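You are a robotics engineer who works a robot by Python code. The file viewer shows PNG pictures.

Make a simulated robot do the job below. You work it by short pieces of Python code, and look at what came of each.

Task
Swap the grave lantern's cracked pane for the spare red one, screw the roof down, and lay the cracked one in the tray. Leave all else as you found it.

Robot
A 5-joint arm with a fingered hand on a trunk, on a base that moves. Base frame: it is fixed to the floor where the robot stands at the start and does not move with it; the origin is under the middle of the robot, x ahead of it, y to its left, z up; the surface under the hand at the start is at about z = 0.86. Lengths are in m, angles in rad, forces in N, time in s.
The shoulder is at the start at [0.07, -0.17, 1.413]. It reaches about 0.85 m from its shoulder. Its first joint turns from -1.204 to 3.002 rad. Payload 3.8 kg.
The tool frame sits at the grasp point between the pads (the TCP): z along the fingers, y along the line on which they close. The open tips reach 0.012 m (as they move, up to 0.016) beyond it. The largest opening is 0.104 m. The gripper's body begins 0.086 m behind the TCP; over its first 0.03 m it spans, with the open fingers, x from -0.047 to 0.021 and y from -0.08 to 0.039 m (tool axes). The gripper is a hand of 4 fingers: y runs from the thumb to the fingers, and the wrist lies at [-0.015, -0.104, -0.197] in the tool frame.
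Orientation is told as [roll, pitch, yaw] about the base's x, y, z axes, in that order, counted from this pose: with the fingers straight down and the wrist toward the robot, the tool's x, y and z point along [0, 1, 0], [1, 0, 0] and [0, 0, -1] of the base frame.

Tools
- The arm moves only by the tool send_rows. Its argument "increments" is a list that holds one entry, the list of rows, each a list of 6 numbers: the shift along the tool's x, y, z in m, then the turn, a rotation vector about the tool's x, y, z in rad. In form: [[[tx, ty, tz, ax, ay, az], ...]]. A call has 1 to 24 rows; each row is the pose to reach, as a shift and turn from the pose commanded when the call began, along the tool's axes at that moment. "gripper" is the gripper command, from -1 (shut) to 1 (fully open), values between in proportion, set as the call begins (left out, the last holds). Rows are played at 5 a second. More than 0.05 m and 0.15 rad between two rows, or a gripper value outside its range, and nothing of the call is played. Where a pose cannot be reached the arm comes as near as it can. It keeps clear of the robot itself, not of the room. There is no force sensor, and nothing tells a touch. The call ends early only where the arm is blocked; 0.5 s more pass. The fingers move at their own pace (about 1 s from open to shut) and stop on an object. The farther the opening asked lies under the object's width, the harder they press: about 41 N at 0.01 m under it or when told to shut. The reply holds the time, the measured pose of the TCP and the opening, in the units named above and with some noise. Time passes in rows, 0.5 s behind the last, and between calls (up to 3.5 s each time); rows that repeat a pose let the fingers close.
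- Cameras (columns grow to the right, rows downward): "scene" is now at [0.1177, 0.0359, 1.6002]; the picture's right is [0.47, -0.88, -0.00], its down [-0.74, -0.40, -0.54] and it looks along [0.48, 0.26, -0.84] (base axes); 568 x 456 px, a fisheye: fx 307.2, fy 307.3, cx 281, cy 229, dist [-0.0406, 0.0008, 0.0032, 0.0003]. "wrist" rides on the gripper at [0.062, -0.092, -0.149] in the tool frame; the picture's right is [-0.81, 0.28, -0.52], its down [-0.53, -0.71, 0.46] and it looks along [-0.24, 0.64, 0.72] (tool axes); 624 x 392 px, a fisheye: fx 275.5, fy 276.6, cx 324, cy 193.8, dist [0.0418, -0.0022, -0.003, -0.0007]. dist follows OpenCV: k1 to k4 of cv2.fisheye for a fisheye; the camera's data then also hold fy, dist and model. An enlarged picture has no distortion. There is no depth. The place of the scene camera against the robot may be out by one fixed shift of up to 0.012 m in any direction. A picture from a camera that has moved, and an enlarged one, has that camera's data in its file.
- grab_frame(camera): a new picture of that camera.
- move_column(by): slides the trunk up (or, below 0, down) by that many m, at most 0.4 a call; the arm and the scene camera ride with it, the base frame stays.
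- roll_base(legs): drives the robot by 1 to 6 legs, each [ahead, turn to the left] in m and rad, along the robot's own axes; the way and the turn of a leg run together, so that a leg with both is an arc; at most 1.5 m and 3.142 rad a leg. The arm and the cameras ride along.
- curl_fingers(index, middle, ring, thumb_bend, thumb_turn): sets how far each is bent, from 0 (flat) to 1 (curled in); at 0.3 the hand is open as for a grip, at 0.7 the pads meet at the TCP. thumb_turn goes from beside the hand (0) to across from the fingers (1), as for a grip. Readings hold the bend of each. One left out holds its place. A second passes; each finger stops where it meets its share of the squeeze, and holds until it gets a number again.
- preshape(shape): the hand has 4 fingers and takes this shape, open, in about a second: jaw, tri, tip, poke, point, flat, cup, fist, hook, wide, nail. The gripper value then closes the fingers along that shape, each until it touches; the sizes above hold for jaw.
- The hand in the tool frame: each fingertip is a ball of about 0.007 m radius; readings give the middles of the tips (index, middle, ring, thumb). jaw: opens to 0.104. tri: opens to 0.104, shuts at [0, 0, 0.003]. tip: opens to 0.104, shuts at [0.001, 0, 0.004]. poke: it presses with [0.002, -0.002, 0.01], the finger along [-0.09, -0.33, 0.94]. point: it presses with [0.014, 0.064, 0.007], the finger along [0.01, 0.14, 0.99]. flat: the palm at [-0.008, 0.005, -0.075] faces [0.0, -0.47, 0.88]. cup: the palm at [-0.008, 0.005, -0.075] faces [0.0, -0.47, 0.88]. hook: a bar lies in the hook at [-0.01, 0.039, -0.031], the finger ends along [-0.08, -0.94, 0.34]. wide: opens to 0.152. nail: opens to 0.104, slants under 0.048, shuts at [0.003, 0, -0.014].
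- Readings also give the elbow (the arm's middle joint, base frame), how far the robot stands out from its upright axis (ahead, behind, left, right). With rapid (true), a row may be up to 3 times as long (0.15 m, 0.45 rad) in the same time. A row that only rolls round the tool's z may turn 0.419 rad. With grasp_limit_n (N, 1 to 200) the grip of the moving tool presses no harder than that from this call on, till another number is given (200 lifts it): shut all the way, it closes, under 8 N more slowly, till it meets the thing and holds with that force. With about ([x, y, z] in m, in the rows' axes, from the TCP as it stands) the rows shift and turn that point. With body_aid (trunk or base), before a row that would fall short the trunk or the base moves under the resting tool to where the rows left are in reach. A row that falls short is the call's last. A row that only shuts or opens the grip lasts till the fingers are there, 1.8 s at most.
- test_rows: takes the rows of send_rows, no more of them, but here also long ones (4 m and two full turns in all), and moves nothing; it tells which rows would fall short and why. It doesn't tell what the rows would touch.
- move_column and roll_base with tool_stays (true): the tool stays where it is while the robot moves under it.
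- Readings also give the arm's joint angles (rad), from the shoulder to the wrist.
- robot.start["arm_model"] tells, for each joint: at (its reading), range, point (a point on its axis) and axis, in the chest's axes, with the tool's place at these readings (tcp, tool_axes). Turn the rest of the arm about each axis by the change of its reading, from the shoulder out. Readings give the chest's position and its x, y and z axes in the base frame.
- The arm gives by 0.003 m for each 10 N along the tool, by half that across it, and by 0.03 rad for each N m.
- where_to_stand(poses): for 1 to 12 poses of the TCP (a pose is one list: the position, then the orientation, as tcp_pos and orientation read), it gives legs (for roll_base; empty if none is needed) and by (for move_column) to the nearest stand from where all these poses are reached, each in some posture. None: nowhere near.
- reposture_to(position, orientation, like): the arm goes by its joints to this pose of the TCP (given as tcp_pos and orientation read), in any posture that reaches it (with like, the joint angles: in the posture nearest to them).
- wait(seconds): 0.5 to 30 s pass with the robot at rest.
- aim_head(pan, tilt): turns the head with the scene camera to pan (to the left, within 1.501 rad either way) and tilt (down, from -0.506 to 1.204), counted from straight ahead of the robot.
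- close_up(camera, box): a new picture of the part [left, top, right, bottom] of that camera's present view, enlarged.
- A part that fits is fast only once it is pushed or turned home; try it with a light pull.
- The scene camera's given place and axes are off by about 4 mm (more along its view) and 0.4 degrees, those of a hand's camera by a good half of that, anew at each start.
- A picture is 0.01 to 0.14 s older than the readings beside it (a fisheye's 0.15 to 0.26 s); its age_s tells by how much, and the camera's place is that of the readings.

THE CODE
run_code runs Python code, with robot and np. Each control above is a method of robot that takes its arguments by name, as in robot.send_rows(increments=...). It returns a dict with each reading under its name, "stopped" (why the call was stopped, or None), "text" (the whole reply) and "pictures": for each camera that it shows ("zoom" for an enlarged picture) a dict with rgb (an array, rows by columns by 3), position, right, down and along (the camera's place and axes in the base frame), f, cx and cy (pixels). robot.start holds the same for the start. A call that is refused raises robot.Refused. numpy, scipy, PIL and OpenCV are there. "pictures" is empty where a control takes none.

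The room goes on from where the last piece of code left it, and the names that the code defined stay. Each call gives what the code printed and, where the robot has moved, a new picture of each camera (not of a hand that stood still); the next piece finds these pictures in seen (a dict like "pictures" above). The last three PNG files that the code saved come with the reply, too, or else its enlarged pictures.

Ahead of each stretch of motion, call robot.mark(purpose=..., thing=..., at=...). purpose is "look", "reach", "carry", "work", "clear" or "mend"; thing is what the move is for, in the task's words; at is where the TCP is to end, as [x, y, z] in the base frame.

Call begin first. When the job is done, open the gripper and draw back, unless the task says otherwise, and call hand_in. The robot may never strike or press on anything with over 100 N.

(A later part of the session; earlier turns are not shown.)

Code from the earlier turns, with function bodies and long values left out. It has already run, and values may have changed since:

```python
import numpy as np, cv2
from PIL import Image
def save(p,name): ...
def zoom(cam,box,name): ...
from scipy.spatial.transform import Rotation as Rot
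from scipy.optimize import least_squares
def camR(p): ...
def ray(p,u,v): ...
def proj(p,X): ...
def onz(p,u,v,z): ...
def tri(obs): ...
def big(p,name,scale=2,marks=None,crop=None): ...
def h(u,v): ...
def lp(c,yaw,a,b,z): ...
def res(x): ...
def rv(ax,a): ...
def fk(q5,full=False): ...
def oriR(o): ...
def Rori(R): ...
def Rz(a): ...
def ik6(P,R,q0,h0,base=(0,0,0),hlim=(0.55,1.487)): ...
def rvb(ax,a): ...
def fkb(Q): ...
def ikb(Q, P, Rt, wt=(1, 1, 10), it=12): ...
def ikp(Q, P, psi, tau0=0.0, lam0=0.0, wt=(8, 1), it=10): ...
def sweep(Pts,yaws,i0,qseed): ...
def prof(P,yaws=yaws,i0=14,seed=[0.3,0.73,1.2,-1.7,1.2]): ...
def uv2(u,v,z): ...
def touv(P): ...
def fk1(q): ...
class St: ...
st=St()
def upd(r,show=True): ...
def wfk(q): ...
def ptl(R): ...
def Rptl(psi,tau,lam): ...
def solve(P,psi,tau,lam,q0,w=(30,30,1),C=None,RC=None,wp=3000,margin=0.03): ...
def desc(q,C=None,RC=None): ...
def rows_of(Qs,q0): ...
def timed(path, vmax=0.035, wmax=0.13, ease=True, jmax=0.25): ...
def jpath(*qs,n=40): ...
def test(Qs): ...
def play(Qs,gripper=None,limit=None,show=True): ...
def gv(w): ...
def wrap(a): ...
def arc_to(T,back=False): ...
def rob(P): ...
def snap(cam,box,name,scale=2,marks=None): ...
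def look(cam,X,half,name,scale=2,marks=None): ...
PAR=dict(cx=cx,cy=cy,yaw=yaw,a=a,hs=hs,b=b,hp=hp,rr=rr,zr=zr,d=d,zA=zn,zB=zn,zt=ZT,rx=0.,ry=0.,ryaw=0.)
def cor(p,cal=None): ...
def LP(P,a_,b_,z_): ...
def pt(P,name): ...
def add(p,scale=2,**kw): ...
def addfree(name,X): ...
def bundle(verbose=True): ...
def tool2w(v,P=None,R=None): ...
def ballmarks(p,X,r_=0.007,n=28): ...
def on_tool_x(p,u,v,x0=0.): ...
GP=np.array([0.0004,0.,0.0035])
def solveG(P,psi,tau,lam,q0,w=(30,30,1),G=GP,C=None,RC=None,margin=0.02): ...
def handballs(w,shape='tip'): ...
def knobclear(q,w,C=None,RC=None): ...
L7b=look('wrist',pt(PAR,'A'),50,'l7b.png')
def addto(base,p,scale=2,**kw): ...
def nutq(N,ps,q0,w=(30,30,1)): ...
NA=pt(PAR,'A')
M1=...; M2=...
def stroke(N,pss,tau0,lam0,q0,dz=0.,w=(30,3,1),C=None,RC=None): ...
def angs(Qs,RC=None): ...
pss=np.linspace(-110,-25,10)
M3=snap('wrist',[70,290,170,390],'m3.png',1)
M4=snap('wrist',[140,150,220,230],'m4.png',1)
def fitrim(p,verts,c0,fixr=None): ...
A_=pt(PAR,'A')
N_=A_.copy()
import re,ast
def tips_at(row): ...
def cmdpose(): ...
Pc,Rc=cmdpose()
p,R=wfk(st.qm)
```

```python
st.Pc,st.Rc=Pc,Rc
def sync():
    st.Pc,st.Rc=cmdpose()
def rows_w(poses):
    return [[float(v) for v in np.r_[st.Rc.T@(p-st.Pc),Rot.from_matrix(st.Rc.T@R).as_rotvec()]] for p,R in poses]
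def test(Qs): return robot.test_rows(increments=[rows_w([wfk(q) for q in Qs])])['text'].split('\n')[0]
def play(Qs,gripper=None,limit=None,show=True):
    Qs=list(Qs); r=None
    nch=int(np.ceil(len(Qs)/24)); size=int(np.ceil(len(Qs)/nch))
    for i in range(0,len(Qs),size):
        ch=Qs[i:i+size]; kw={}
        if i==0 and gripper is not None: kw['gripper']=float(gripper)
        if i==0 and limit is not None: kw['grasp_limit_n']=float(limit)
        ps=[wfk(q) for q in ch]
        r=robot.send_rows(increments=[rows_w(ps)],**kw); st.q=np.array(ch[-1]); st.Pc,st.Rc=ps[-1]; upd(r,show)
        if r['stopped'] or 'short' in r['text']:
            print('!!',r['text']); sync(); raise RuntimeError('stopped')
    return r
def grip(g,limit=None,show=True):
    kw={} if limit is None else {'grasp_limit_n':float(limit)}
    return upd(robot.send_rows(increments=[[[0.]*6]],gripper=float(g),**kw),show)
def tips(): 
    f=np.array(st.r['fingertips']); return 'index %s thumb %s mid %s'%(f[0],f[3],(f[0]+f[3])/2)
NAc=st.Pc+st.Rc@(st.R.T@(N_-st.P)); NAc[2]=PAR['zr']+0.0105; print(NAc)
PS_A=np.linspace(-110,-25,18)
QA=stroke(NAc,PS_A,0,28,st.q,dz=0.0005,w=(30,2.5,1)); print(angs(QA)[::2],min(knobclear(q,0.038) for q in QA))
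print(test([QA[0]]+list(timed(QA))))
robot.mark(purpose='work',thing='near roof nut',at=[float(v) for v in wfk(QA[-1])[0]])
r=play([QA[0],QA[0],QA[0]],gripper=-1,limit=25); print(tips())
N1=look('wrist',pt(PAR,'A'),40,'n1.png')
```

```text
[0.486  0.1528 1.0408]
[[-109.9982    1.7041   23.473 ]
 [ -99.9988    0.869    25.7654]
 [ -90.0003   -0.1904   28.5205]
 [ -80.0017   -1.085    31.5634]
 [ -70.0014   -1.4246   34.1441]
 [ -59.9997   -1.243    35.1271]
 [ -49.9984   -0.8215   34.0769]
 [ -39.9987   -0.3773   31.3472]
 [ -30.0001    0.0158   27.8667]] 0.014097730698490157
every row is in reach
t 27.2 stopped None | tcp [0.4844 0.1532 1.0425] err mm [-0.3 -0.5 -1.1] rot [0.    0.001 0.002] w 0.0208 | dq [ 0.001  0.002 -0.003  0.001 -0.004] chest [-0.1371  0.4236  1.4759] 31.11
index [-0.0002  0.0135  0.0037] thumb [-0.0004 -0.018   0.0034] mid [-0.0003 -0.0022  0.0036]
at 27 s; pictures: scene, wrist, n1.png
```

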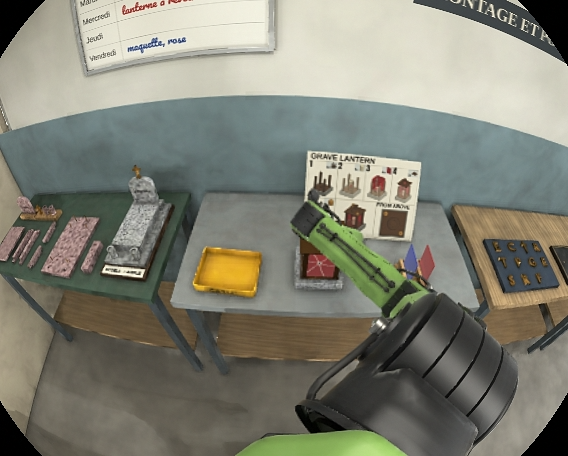

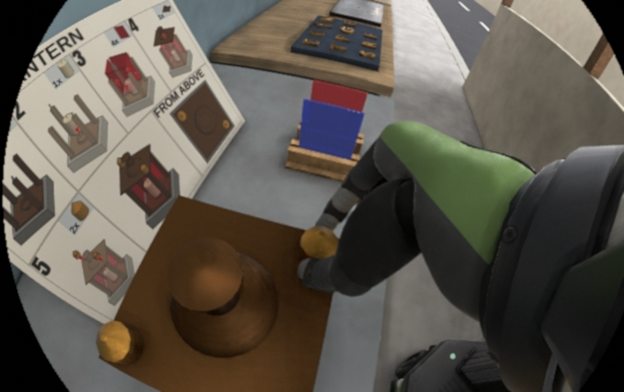

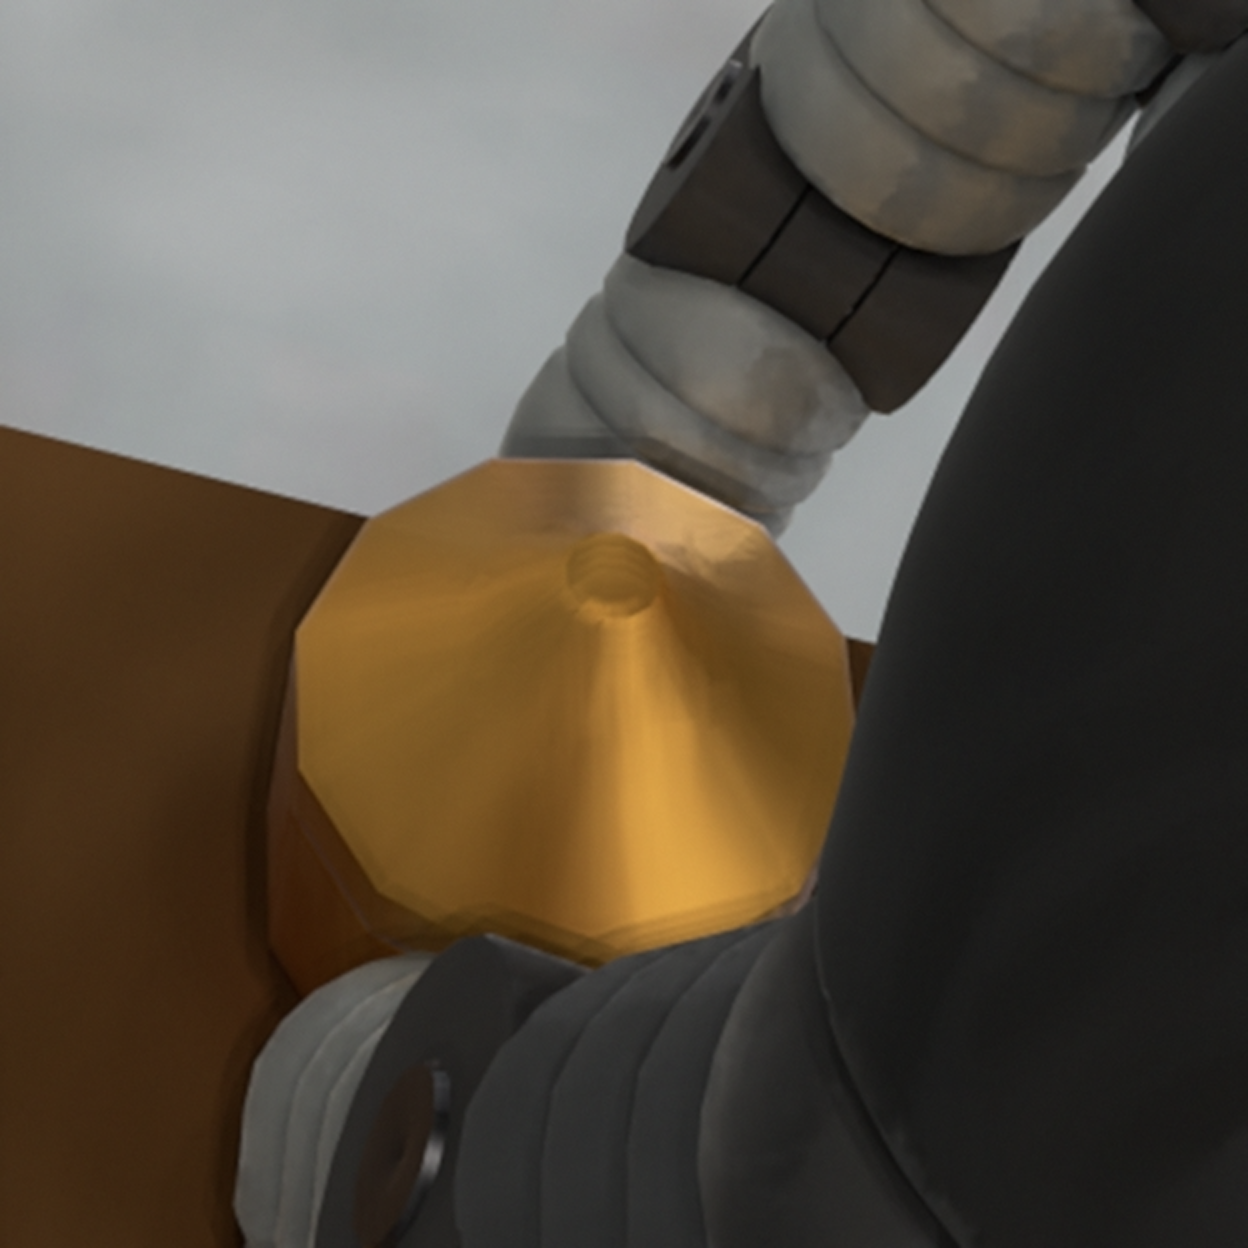

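```python
RN=0.01242; HC=0.0107
def nutfit(p,verts,tip,tilt=False,scale=2,c0=None):
    p=cor(p); V=np.array([((u+.5)/scale-.5,(v+.5)/scale-.5) for u,v in verts]); T=np.array([(tip[0]+.5)/scale-.5,(tip[1]+.5)/scale-.5])
    z0=tool2w(GP)[2]+0.008 if c0 is None else c0
    c=onz(p,*T,z0+HC); W=np.array([onz(p,u,v,z0) for u,v in V]); an=np.arctan2(W[:,1]-c[1],W[:,0]-c[0])
    ph0=np.angle(np.exp(12j*an).sum())/12; k=np.round((an-ph0)/(np.pi/6))
    def f(x):
        Rt=Rot.from_rotvec([x[4],x[5],0]).as_matrix()
        X=np.r_[np.c_[RN*np.cos(x[3]+k*np.pi/6),RN*np.sin(x[3]+k*np.pi/6),np.zeros(len(k))],[[0,0,HC]]]@Rt.T+x[:3]
        return np.r_[(proj(p,X)-np.r_[V,[T]]).ravel(),x[4:6]*(3 if tilt else 1000)]
    s=least_squares(f,[c[0],c[1],z0,ph0,0,0],x_scale=[1e-3]*3+[.01]*3); x=s.x
    print('rim centre',x[:3],'over roof %.1f mm'%((x[2]-PAR['zr'])*1000),'phase %.1f'%(((np.degrees(x[3]-PAR['yaw'])+15)%30)-15),'tilt',np.round(np.degrees(x[4:6]),1),'res %.1f'%np.abs(s.fun).max())
    G=x[:3].copy(); G[2]=tool2w(GP)[2]; print('  axis at grip height in tool',st.R.T@(G-st.P),'rim over grip %.1f'%((x[2]-G[2])*1000))
    return x
x=nutfit(N1,[(497,460),(634,460),(761,526),(845,636),(801,890),(378,890),(298,765),(296,632),(368,518)],(612,573))
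f=np.array(st.r['fingertips']); print(st.r['bend'])
big(cor(N1),'n1.png',2,marks=ballmarks(cor(N1),tool2w(f[0]))+ballmarks(cor(N1),tool2w(f[3]))+[x[:3]+[RN*np.cos(x[3]+k*np.pi/6),RN*np.sin(x[3]+k*np.pi/6),-0.018] for k in range(12)])
```

```text
rim centre [0.4865 0.155  1.0475] over roof 17.2 mm phase -0.1 tilt [0. 0.] res 2.7
  axis at grip height in tool [ 0.0001 -0.0023  0.0034] rim over grip 8.0
[0.64, 0.94, 0.97, 0.62, 1.0]
at 27 s; pictures: n1.png
```

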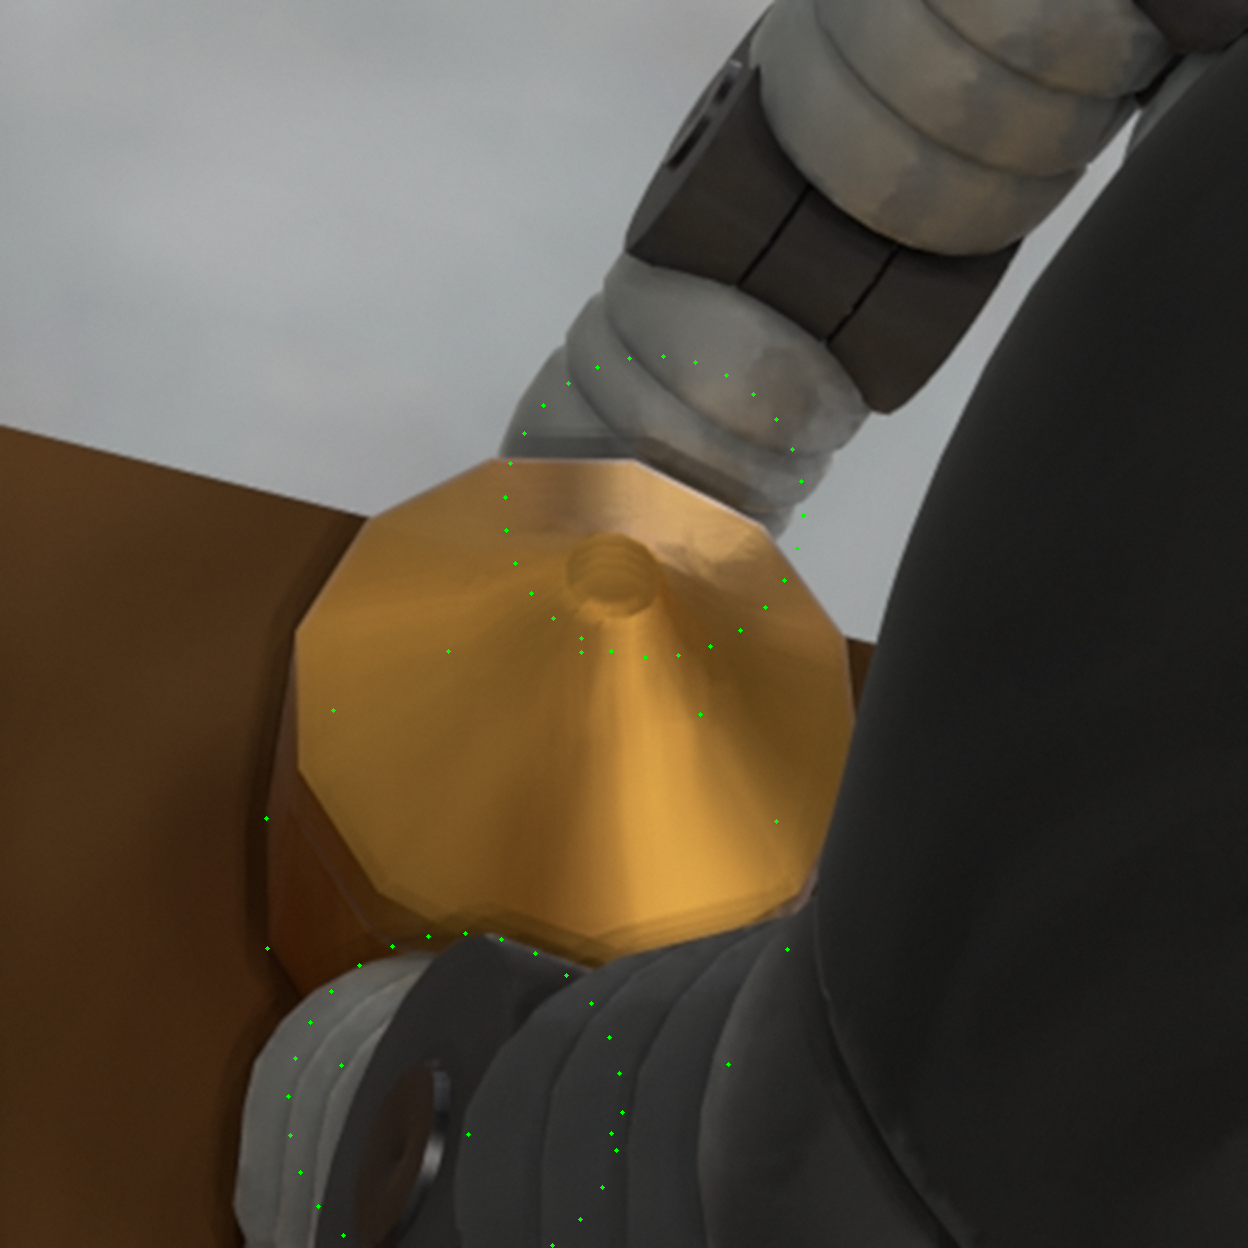

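```python
def stroke(N,pss,tau0,lam0,q0,dz=0.,w=(30,3,1),C=None,RC=None,G=GP):
    out=[]; q=np.array(q0,float)
    for i,ps in enumerate(pss):
        q=solveG(N+np.array([0,0,dz*i/(len(pss)-1)]),np.radians(ps),np.radians(tau0),np.radians(lam0),q,w=w,margin=0.025,C=C,RC=RC,G=G); out.append(q)
    return np.array(out)
G1=np.array([0,-0.0022,0.0035]); NAc=st.Pc+st.Rc@G1; print(NAc)
QA=stroke(NAc,PS_A,0,28,st.q,dz=0.0005,w=(30,2.5,1),G=G1)
Qs=timed(QA,wmax=0.13); print(len(Qs),np.abs(QA[0]-st.q).max())
r=play(Qs); print(tips())
N2=look('wrist',pt(PAR,'A'),40,'n2.png')
```

```text
[0.4864 0.155  1.0407]
13 0.0028771217217220535
t 30.2 stopped None | tcp [0.4872 0.1533 1.0422] err mm [-0.1  1.1 -2.3] rot [-0.    -0.004  0.002] w 0.0181 | dq [ 0.007 -0.008 -0.003  0.006 -0.013] chest [-0.1377  0.423   1.476 ] 31.11
index [0.0006 0.0138 0.0029] thumb [-0.0004 -0.018   0.0034] mid [ 0.0001 -0.0021  0.0032]
at 30 s; pictures: scene, wrist, n2.png
```

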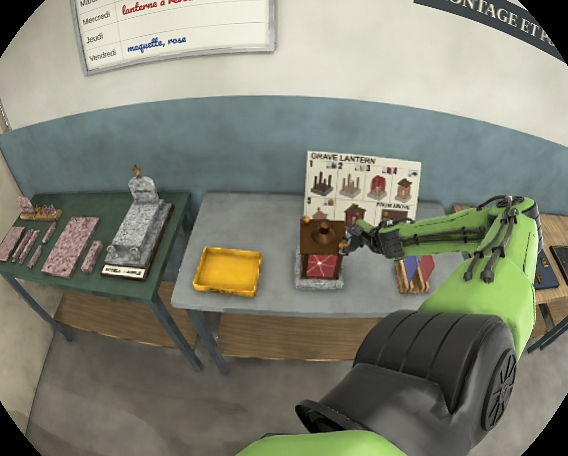

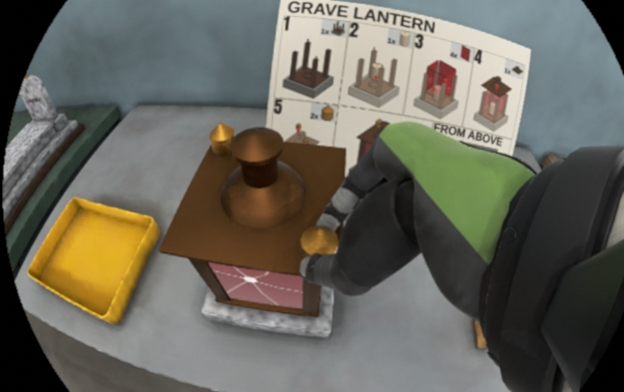

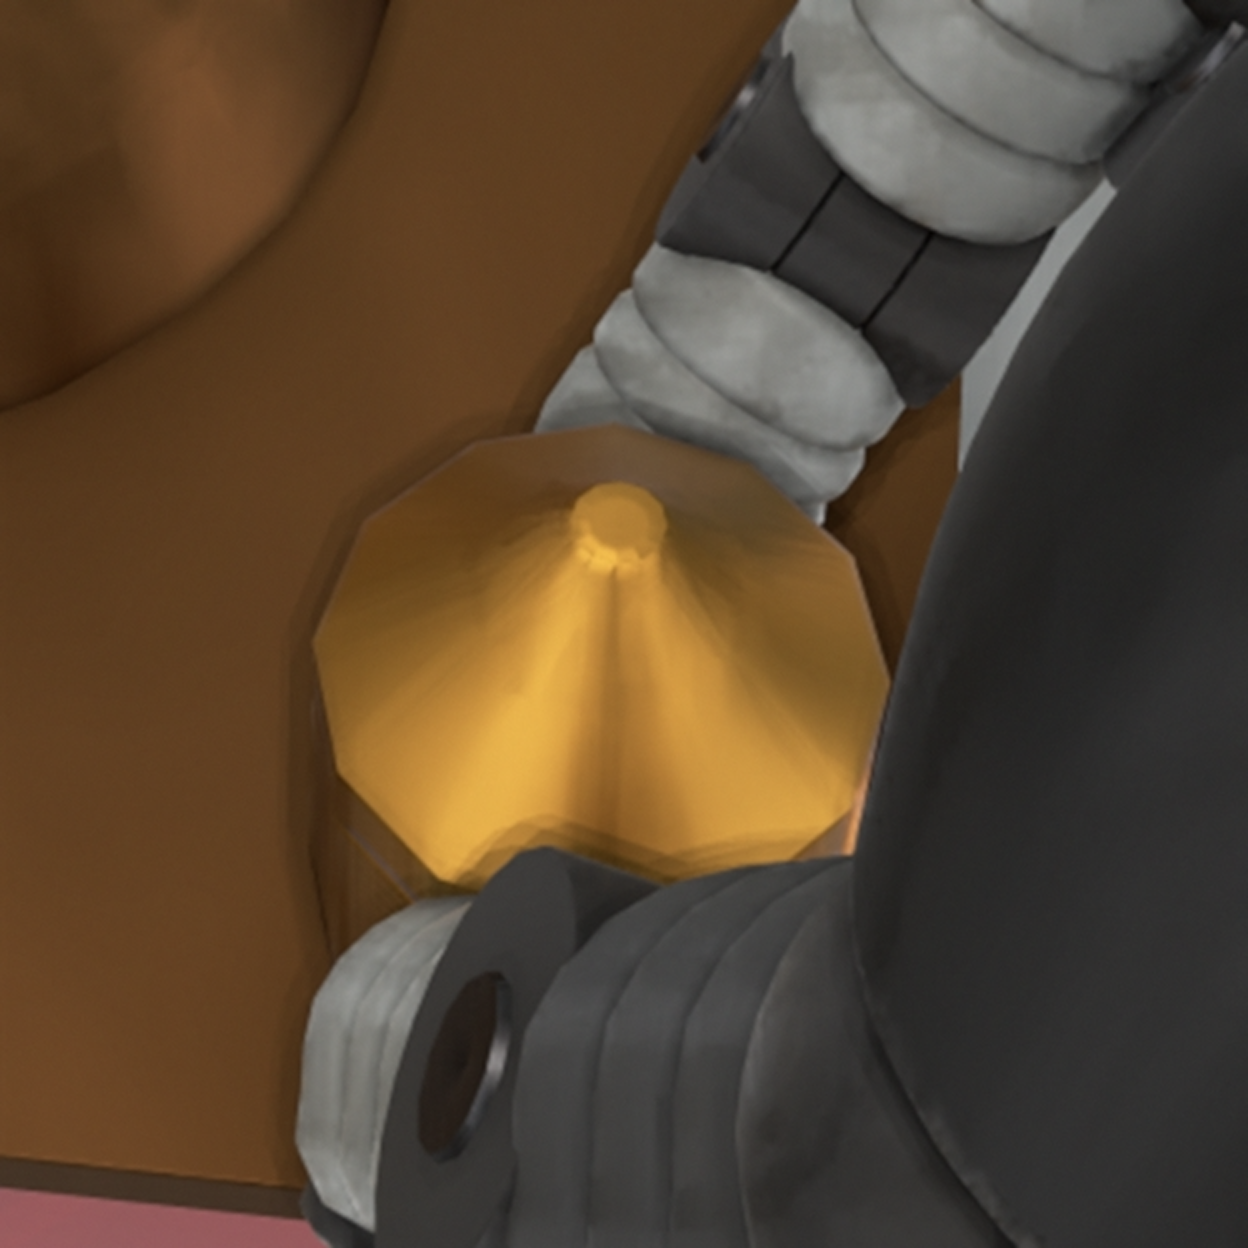

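```python
x=nutfit(N2,[(472,447),(614,423),(753,462),(852,555),(890,683),(857,803),(440,879),(337,771),(314,641),(363,523)],(619,518))
def lanmarks(): return [pt(PAR,n) for n in ('roof_nl','roof_nr','roof_fl','roof_fr','stone_nl','stone_nr','foot_nl','foot_nr','plate_nl','plate_nr','A','B')]
def sview(X,half,name,marks=None,scale=2):
    z=look('scene',X,half,name,scale); z['th']=st.th
    if marks is not None: big(cor(z),name,scale,marks)
    return z
def wview(X,half,name,marks=None,scale=2):
    z=look('wrist',X,half,name,scale)
    if marks is not None: big(cor(z),name,scale,marks)
    return z
V1=sview([PAR['cx'],PAR['cy'],0.97],45,'v1.png',lanmarks())
V2=snap('wrist',[150,120,370,340],'v2.png'); big(cor(V2),'v2.png',2,lanmarks())
```

```text
rim centre [0.4868 0.1544 1.0484] over roof 18.1 mm phase 4.3 tilt [-0.  0.] res 3.4
  axis at grip height in tool [-0.0006 -0.0008  0.003 ] rim over grip 9.1
at 30 s; pictures: v1.png, v2.png
```

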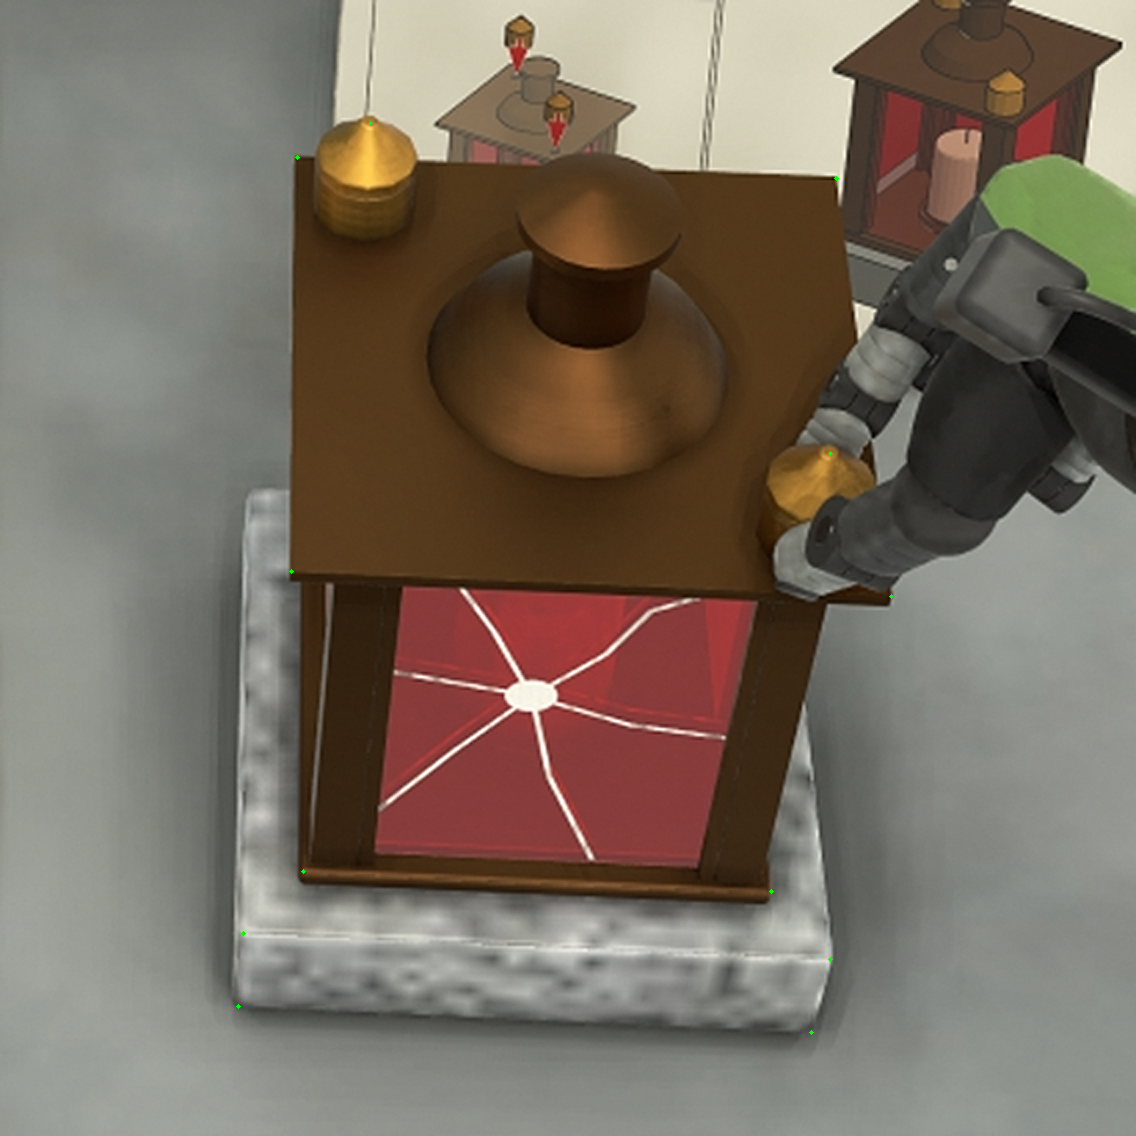

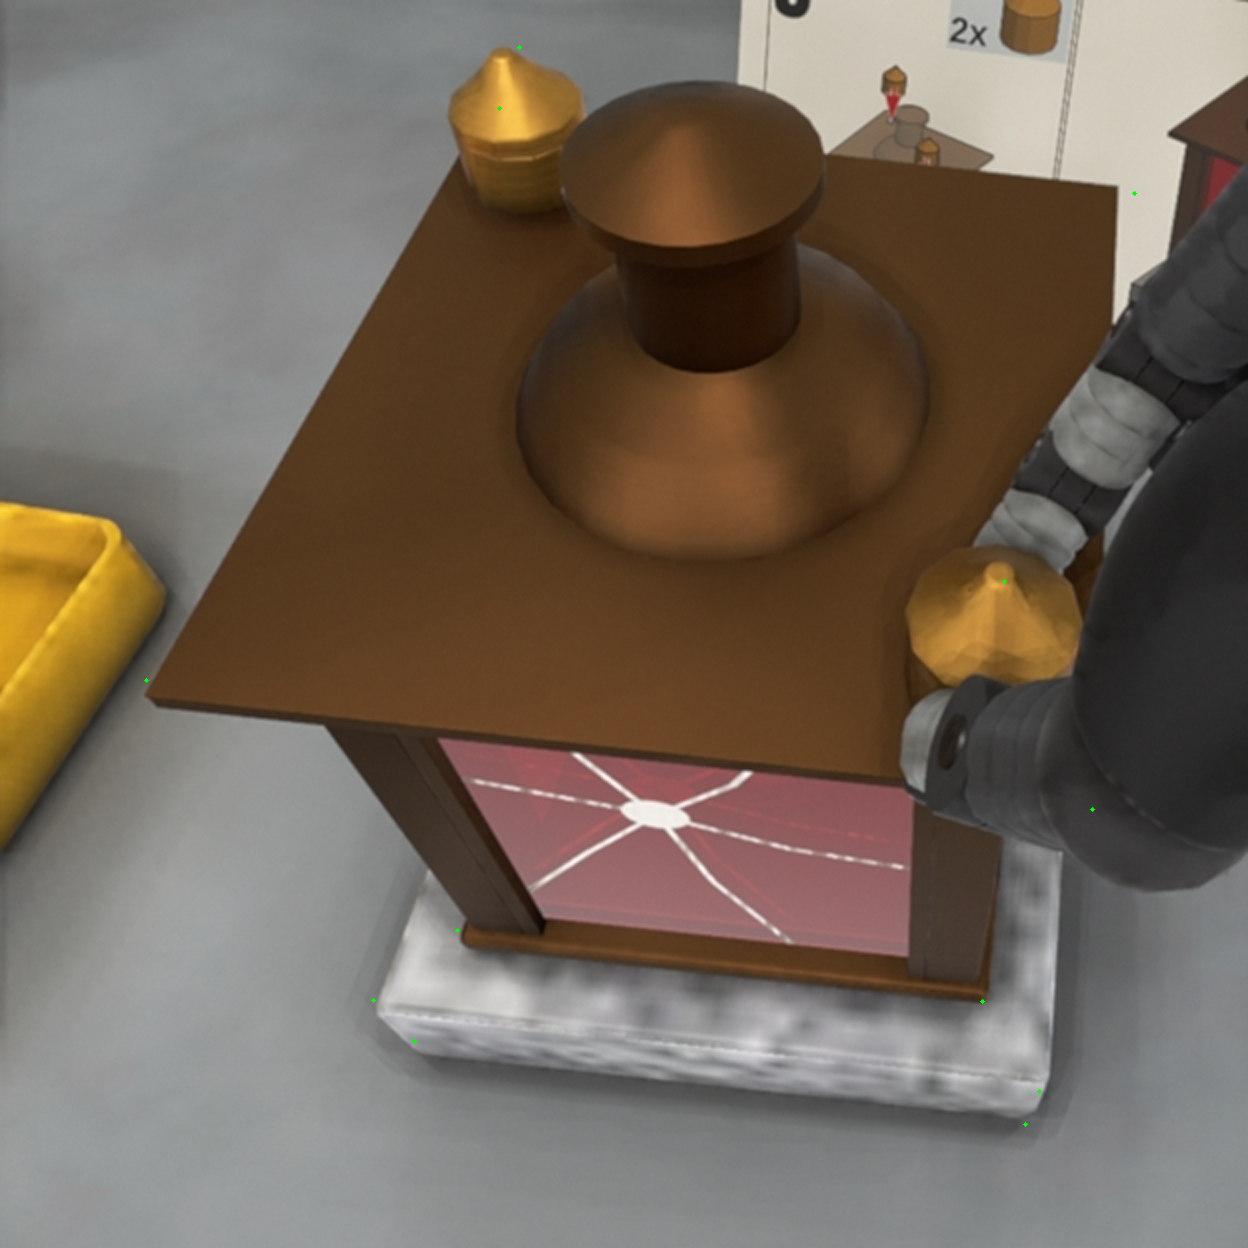

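```python
print(N2['position'],N2['right'],N2['age_s'],V2['position'],V2['right'],V2['age_s'])
r=upd(robot.wait(seconds=0.5)); print(tips())
V3=snap('wrist',[150,120,370,340],'v2.png'); big(cor(V3),'v2.png',2,lanmarks()); print(V3['position'],V3['right'])
N3=look('wrist',pt(PAR,'A'),40,'n2.png')
```

```text
[0.3982 0.178  1.2041] [-0.1527 -0.9848  0.0818] 0.187 [0.3982 0.178  1.2041] [-0.1527 -0.9848  0.0818] 0.187
t 30.7 stopped None | tcp [0.4872 0.1533 1.0422] err mm [-0.2  1.1 -2.3] rot [-0.    -0.004  0.002] w 0.0181 | dq [ 0.007 -0.008 -0.003  0.004 -0.013] chest [-0.1376  0.423   1.476 ] 31.11
index [0.0006 0.0138 0.0029] thumb [-0.0004 -0.018   0.0034] mid [ 0.0001 -0.0021  0.0032]
[0.3982 0.1782 1.2041] [-0.1534 -0.9847  0.0826]
at 31 s; pictures: scene, wrist, v2.png, n2.png
```

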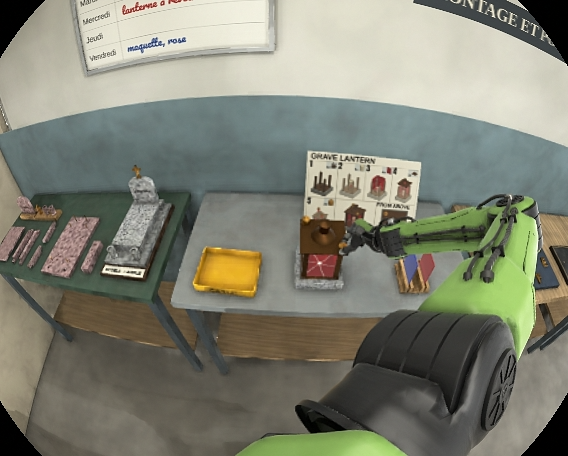

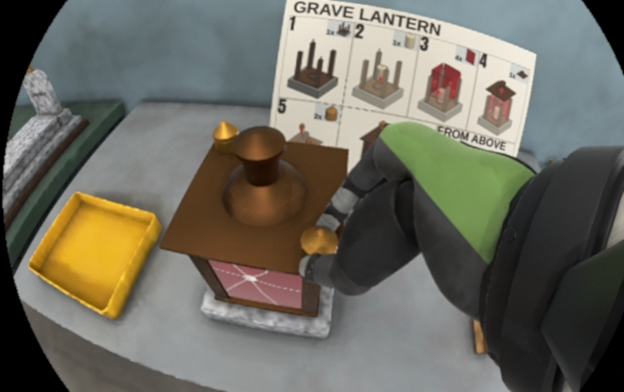

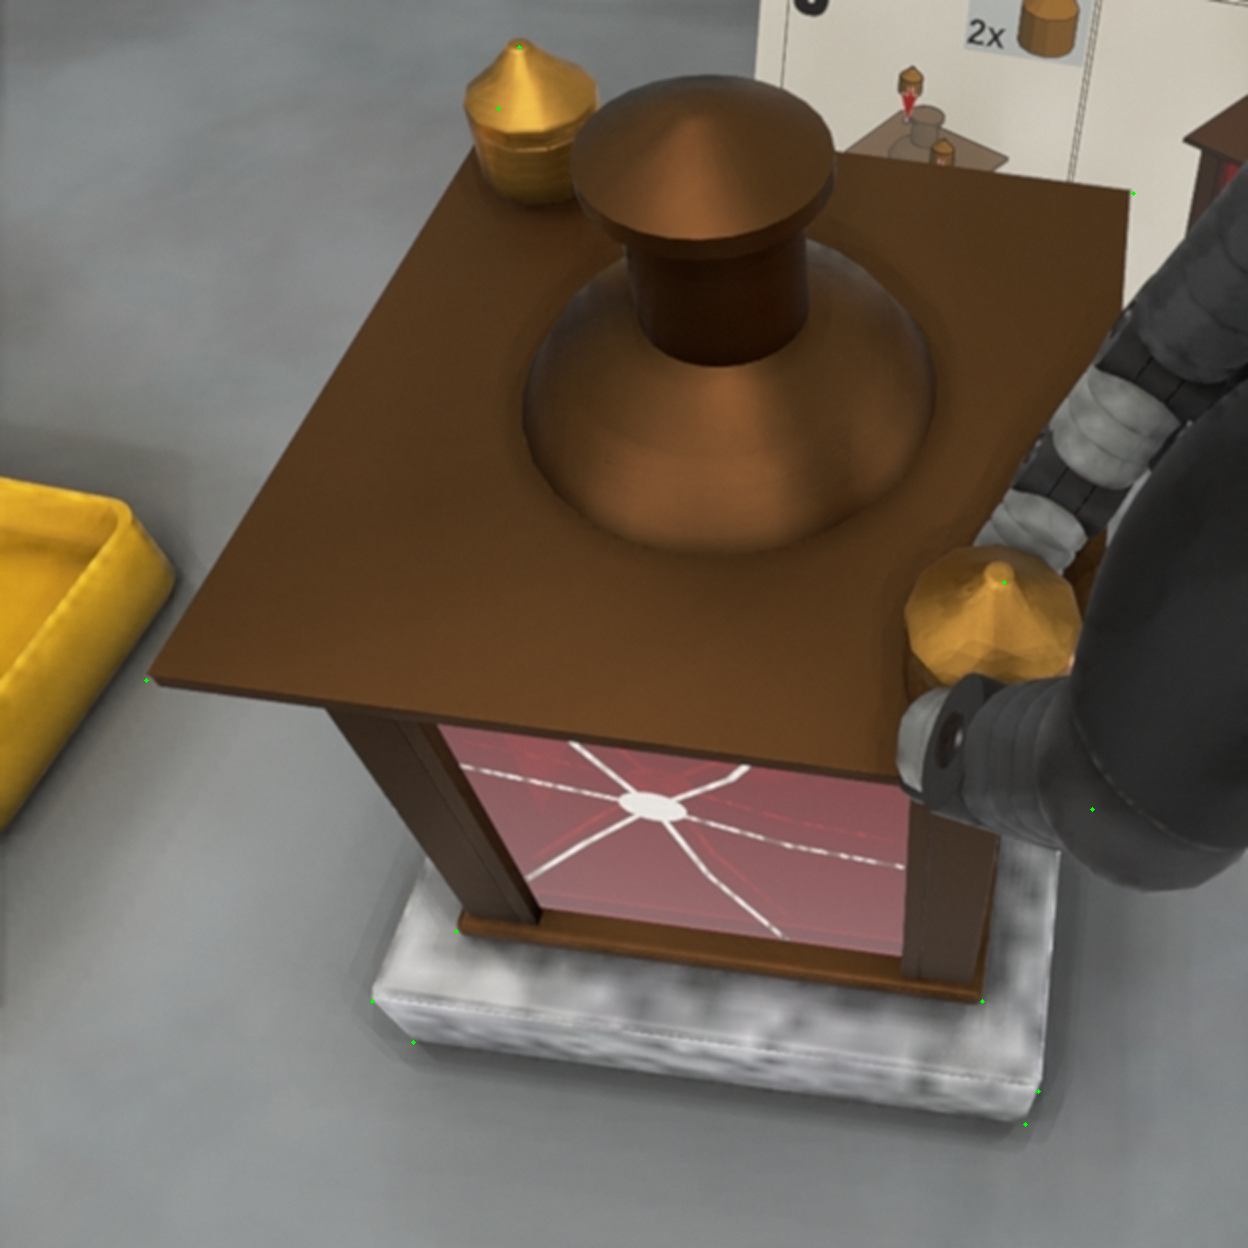

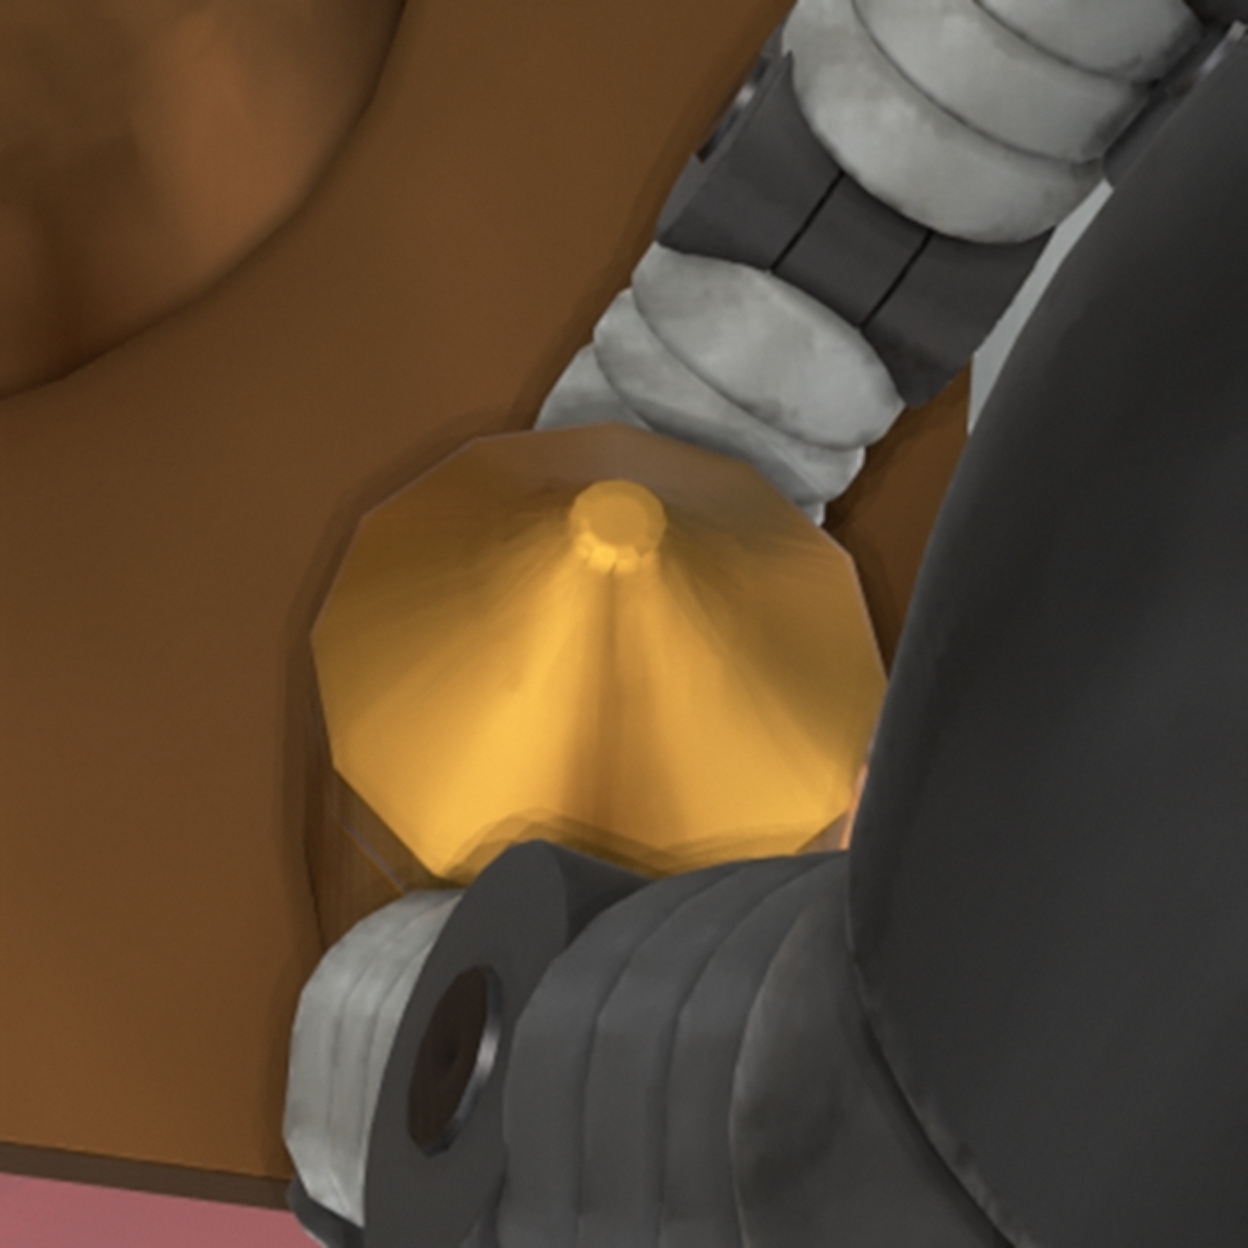

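```python
add(V3,roof_nl=(152,675),roof_fr=(1130,190),B=(520,43),stone_nl=(374,995),stone_nr=(1040,1083),plate_nl=(459,918),plate_nr=(981,990))
from scipy.ndimage import gaussian_filter,map_coordinates
from scipy.optimize import minimize
def autonut(p,c0,name=None,tilt=False,zr=None):
    p=cor(p); im=np.asarray(p['rgb']).astype(float)
    gy=[];gx=[]
    def grads(s):
        return [(gaussian_filter(im[...,c],s,order=(0,1)),gaussian_filter(im[...,c],s,order=(1,0))) for c in range(3)]
    sm=gaussian_filter(im,(2,2,0)); gold=((sm[...,0]-sm[...,2])>0.35*sm[...,0])&(sm[...,0]>60)
    tt=np.linspace(0.1,0.9,9)
    def model(x):
        Rt=Rot.from_rotvec([x[4],x[5],0]).as_matrix() if tilt else np.eye(3)
        an=x[3]+np.arange(13)*np.pi/6; V=np.c_[RN*np.cos(an),RN*np.sin(an),np.zeros(13)]@Rt.T+x[:3]
        return proj(p,V),proj(p,x[:3]+Rt@[0,0,HC])
    def score(x,G):
        U,_=model(x); E=U[1:]-U[:-1]; n=np.c_[E[:,1],-E[:,0]]; n/=np.linalg.norm(n,axis=1,keepdims=True)
        S=(U[:-1,None]+E[:,None]*tt[None,:,None]).reshape(-1,2); n=np.repeat(n,len(tt),0)
        g=np.sqrt(sum((map_coordinates(a,S.T[::-1],order=1)*n[:,0]+map_coordinates(b,S.T[::-1],order=1)*n[:,1])**2 for a,b in G))
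        c=U[:-1].mean(0); I=S+(c-S)/np.linalg.norm(c-S,axis=1,keepdims=True)*7
        m=map_coordinates(gold.astype(float),I.T[::-1],order=1)
        return -(np.sqrt(g)*m).mean()
    sc=np.array([1e-3]*3+[0.1,0.05,0.05]); G4=grads(4.); G1_=grads(1.3); res=[]
    o=np.array(p['position']); dv=(c0-o)/np.linalg.norm(c0-o)
    for ph in np.arange(0,np.pi/6,np.pi/24):
      for dd in (-0.006,0,0.006):
        x0=np.r_[c0+dv*dd,ph,0,0]
        for G in (G4,G1_):
            s=minimize(lambda y:score(x0+y*sc,G),np.zeros(6),method='Nelder-Mead',options=dict(initial_simplex=np.r_[np.zeros((1,6)),np.eye(6)*0.7],maxfev=350)); x0=x0+s.x*sc
        res.append((s.fun,x0))
    f,x=min(res,key=lambda a:a[0]); zr=PAR['zr'] if zr is None else zr
    Gz=x[:3].copy(); Gz[2]=tool2w(GP)[2]
    print('rim',x[:3],'over roof %.1f'%((x[2]-zr)*1000),'phase %.1f'%(((np.degrees(x[3]-PAR['yaw'])+15)%30)-15),'tilt',np.round(np.degrees(x[4:6]),1) if tilt else '','score %.2f'%f,'| in tool',st.R.T@(Gz-st.P),'rim over grip %.1f'%((x[2]-Gz[2])*1000))
    if name:
        U,T=model(x); im2=np.asarray(p['rgb']).astype(np.uint8).copy()
        for u,v in list(U)+[T]: cv2.circle(im2,(int(round(u)),int(round(v))),2,(0,255,0),-1)
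        Image.fromarray(im2).save(name)
    return x
def settle(show=False): return upd(robot.wait(seconds=0.5),show)
x=autonut(N3,np.array([0.4865,0.1547,1.049]))
NAc=np.array([0.4865,0.1547,1.0415])
QA=stroke(NAc,PS_A[::-1],0,28,st.q,w=(30,2.5,1))
r=play(timed(np.r_[[st.q],QA[1:]],wmax=0.14),gripper=gv(0.040)); settle(True); print(tips())
N4=look('wrist',pt(PAR,'A'),40,'n4.png',1); x=autonut(N4,np.array([0.4865,0.1547,1.049]),'n4.png')
```

```text
rim [0.4867 0.1546 1.0487] over roof 18.4 phase 3.5 tilt  score -3.11 | in tool [-0.0005 -0.001   0.003 ] rim over grip 9.4
t 33.6 stopped None | tcp [0.4848 0.1542 1.0437] err mm [ 0.  -1.1 -0.9] rot [ 0.001  0.001 -0.004] w 0.042 | dq [ 0.006  0.001 -0.004 -0.002 -0.002] chest [-0.1377  0.4231  1.476 ] 31.11
t 34.1 stopped None | tcp [0.4845 0.1546 1.0446] err mm [-0.3 -0.8  0. ] rot [-0.001  0.001 -0.002] w 0.042 | dq [ 0.004  0.001 -0.004 -0.002 -0.002] chest [-0.1376  0.4232  1.476 ] 31.11
index [-0.0004  0.0273  0.0038] thumb [ 0.0003 -0.0279  0.0026] mid [-0.0001 -0.0003  0.0032]
rim [0.4866 0.156  1.0477] over roof 17.5 phase 0.8 tilt  score -4.96 | in tool [ 0.0002 -0.0019  0.0035] rim over grip 6.2
at 34 s; pictures: scene, wrist, n4.png
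```

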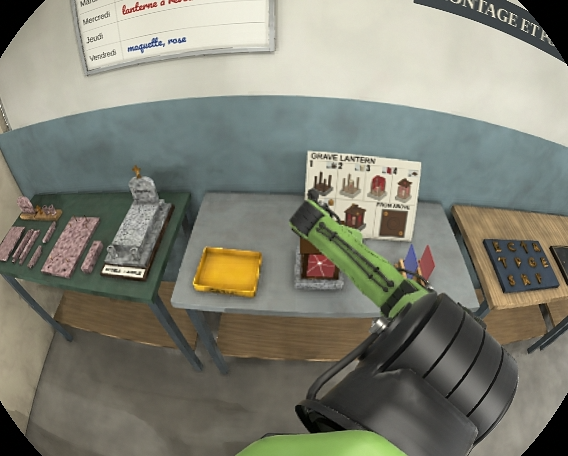

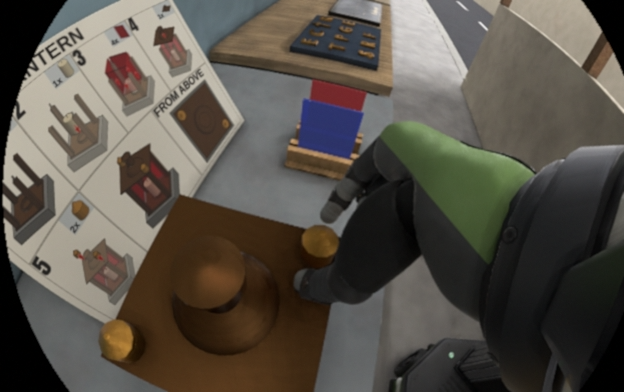

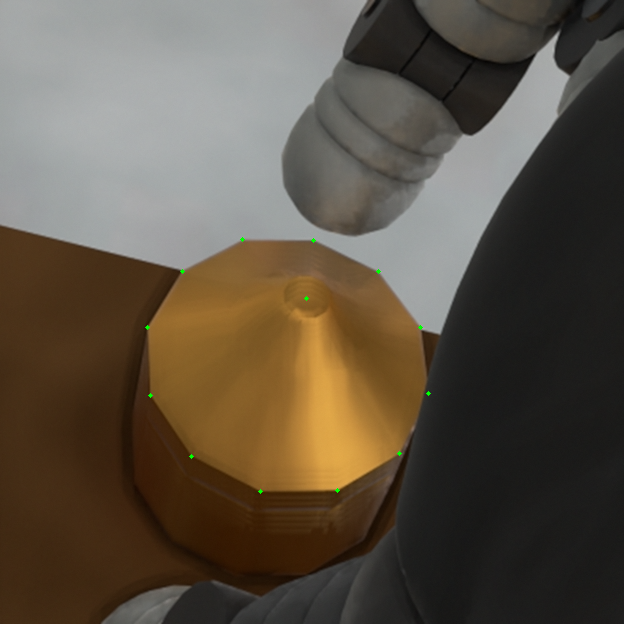

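```python
NAc=np.array([0.487,0.1555,1.0405])
PS_A=np.linspace(-117,-19,21)
QA=stroke(NAc,PS_A,0,28,st.q,dz=0.0005,w=(30,2.5,1)); print(angs(QA)[::4],min(knobclear(q,0.04) for q in QA),np.abs(np.diff(QA,axis=0)).max(0))
Qs=timed(QA,wmax=0.135); t=test([QA[0]]+list(Qs)); print(t,len(Qs))
if 'every row' in t and np.abs(np.diff(QA,axis=0)).max()<0.2:
    play(timed([st.q,QA[0]]))
    r=play([QA[0]]*3+list(Qs),gripper=-1,limit=41); settle(True); print(tips())
    N5=look('wrist',pt(PAR,'A'),40,'n5.png',1); x=autonut(N5,np.array([0.4865,0.1547,1.049]),'n5.png')
    V4=sview(pt(PAR,'A'),42,'v4.png',lanmarks())
```

```text
[[-116.9984    2.2324   21.7892]
 [ -97.3988    0.7828   26.0226]
 [ -77.8017   -1.145    31.8385]
 [ -58.1996   -1.2146   35.0749]
 [ -38.5987   -0.4062   31.4081]
 [ -18.9999    0.1863   27.3418]] 0.009529251861517003 [0.069  0.0572 0.0556 0.1089 0.0618]
every row is in reach 15
t 34.8 stopped None | tcp [0.4871 0.156  1.0426] err mm [ 1.6 -0.2 -0.9] rot [0. 0. 0.] w 0.042 | dq [ 0.001  0.001 -0.002  0.002 -0.003] chest [-0.1375  0.4232  1.476 ] 31.11
t 40.2 stopped None | tcp [0.4838 0.1546 1.0431] err mm [-0.9  1.5 -0.5] rot [0.008 0.003 0.006] w 0.0207 | dq [ 0.002 -0.006 -0.004  0.012 -0.005] chest [-0.1397  0.4229  1.4749] 31.1
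t 40.7 stopped None | tcp [0.4838 0.1546 1.043 ] err mm [-0.9  1.4 -0.5] rot [0.005 0.001 0.007] w 0.0207 | dq [ 0.002 -0.006 -0.006  0.014 -0.007] chest [-0.1398  0.4229  1.4748] 31.11
index [0.0002 0.0182 0.0028] thumb [ 0.0001 -0.0136  0.0018] mid [0.0002 0.0023 0.0023]
rim [0.4843 0.1547 1.0489] over roof 18.7 phase 13.3 tilt  score -2.99 | in tool [-0.0011  0.0004  0.0027] rim over grip 8.8
at 41 s; pictures: scene, wrist, n5.png, v4.png
```

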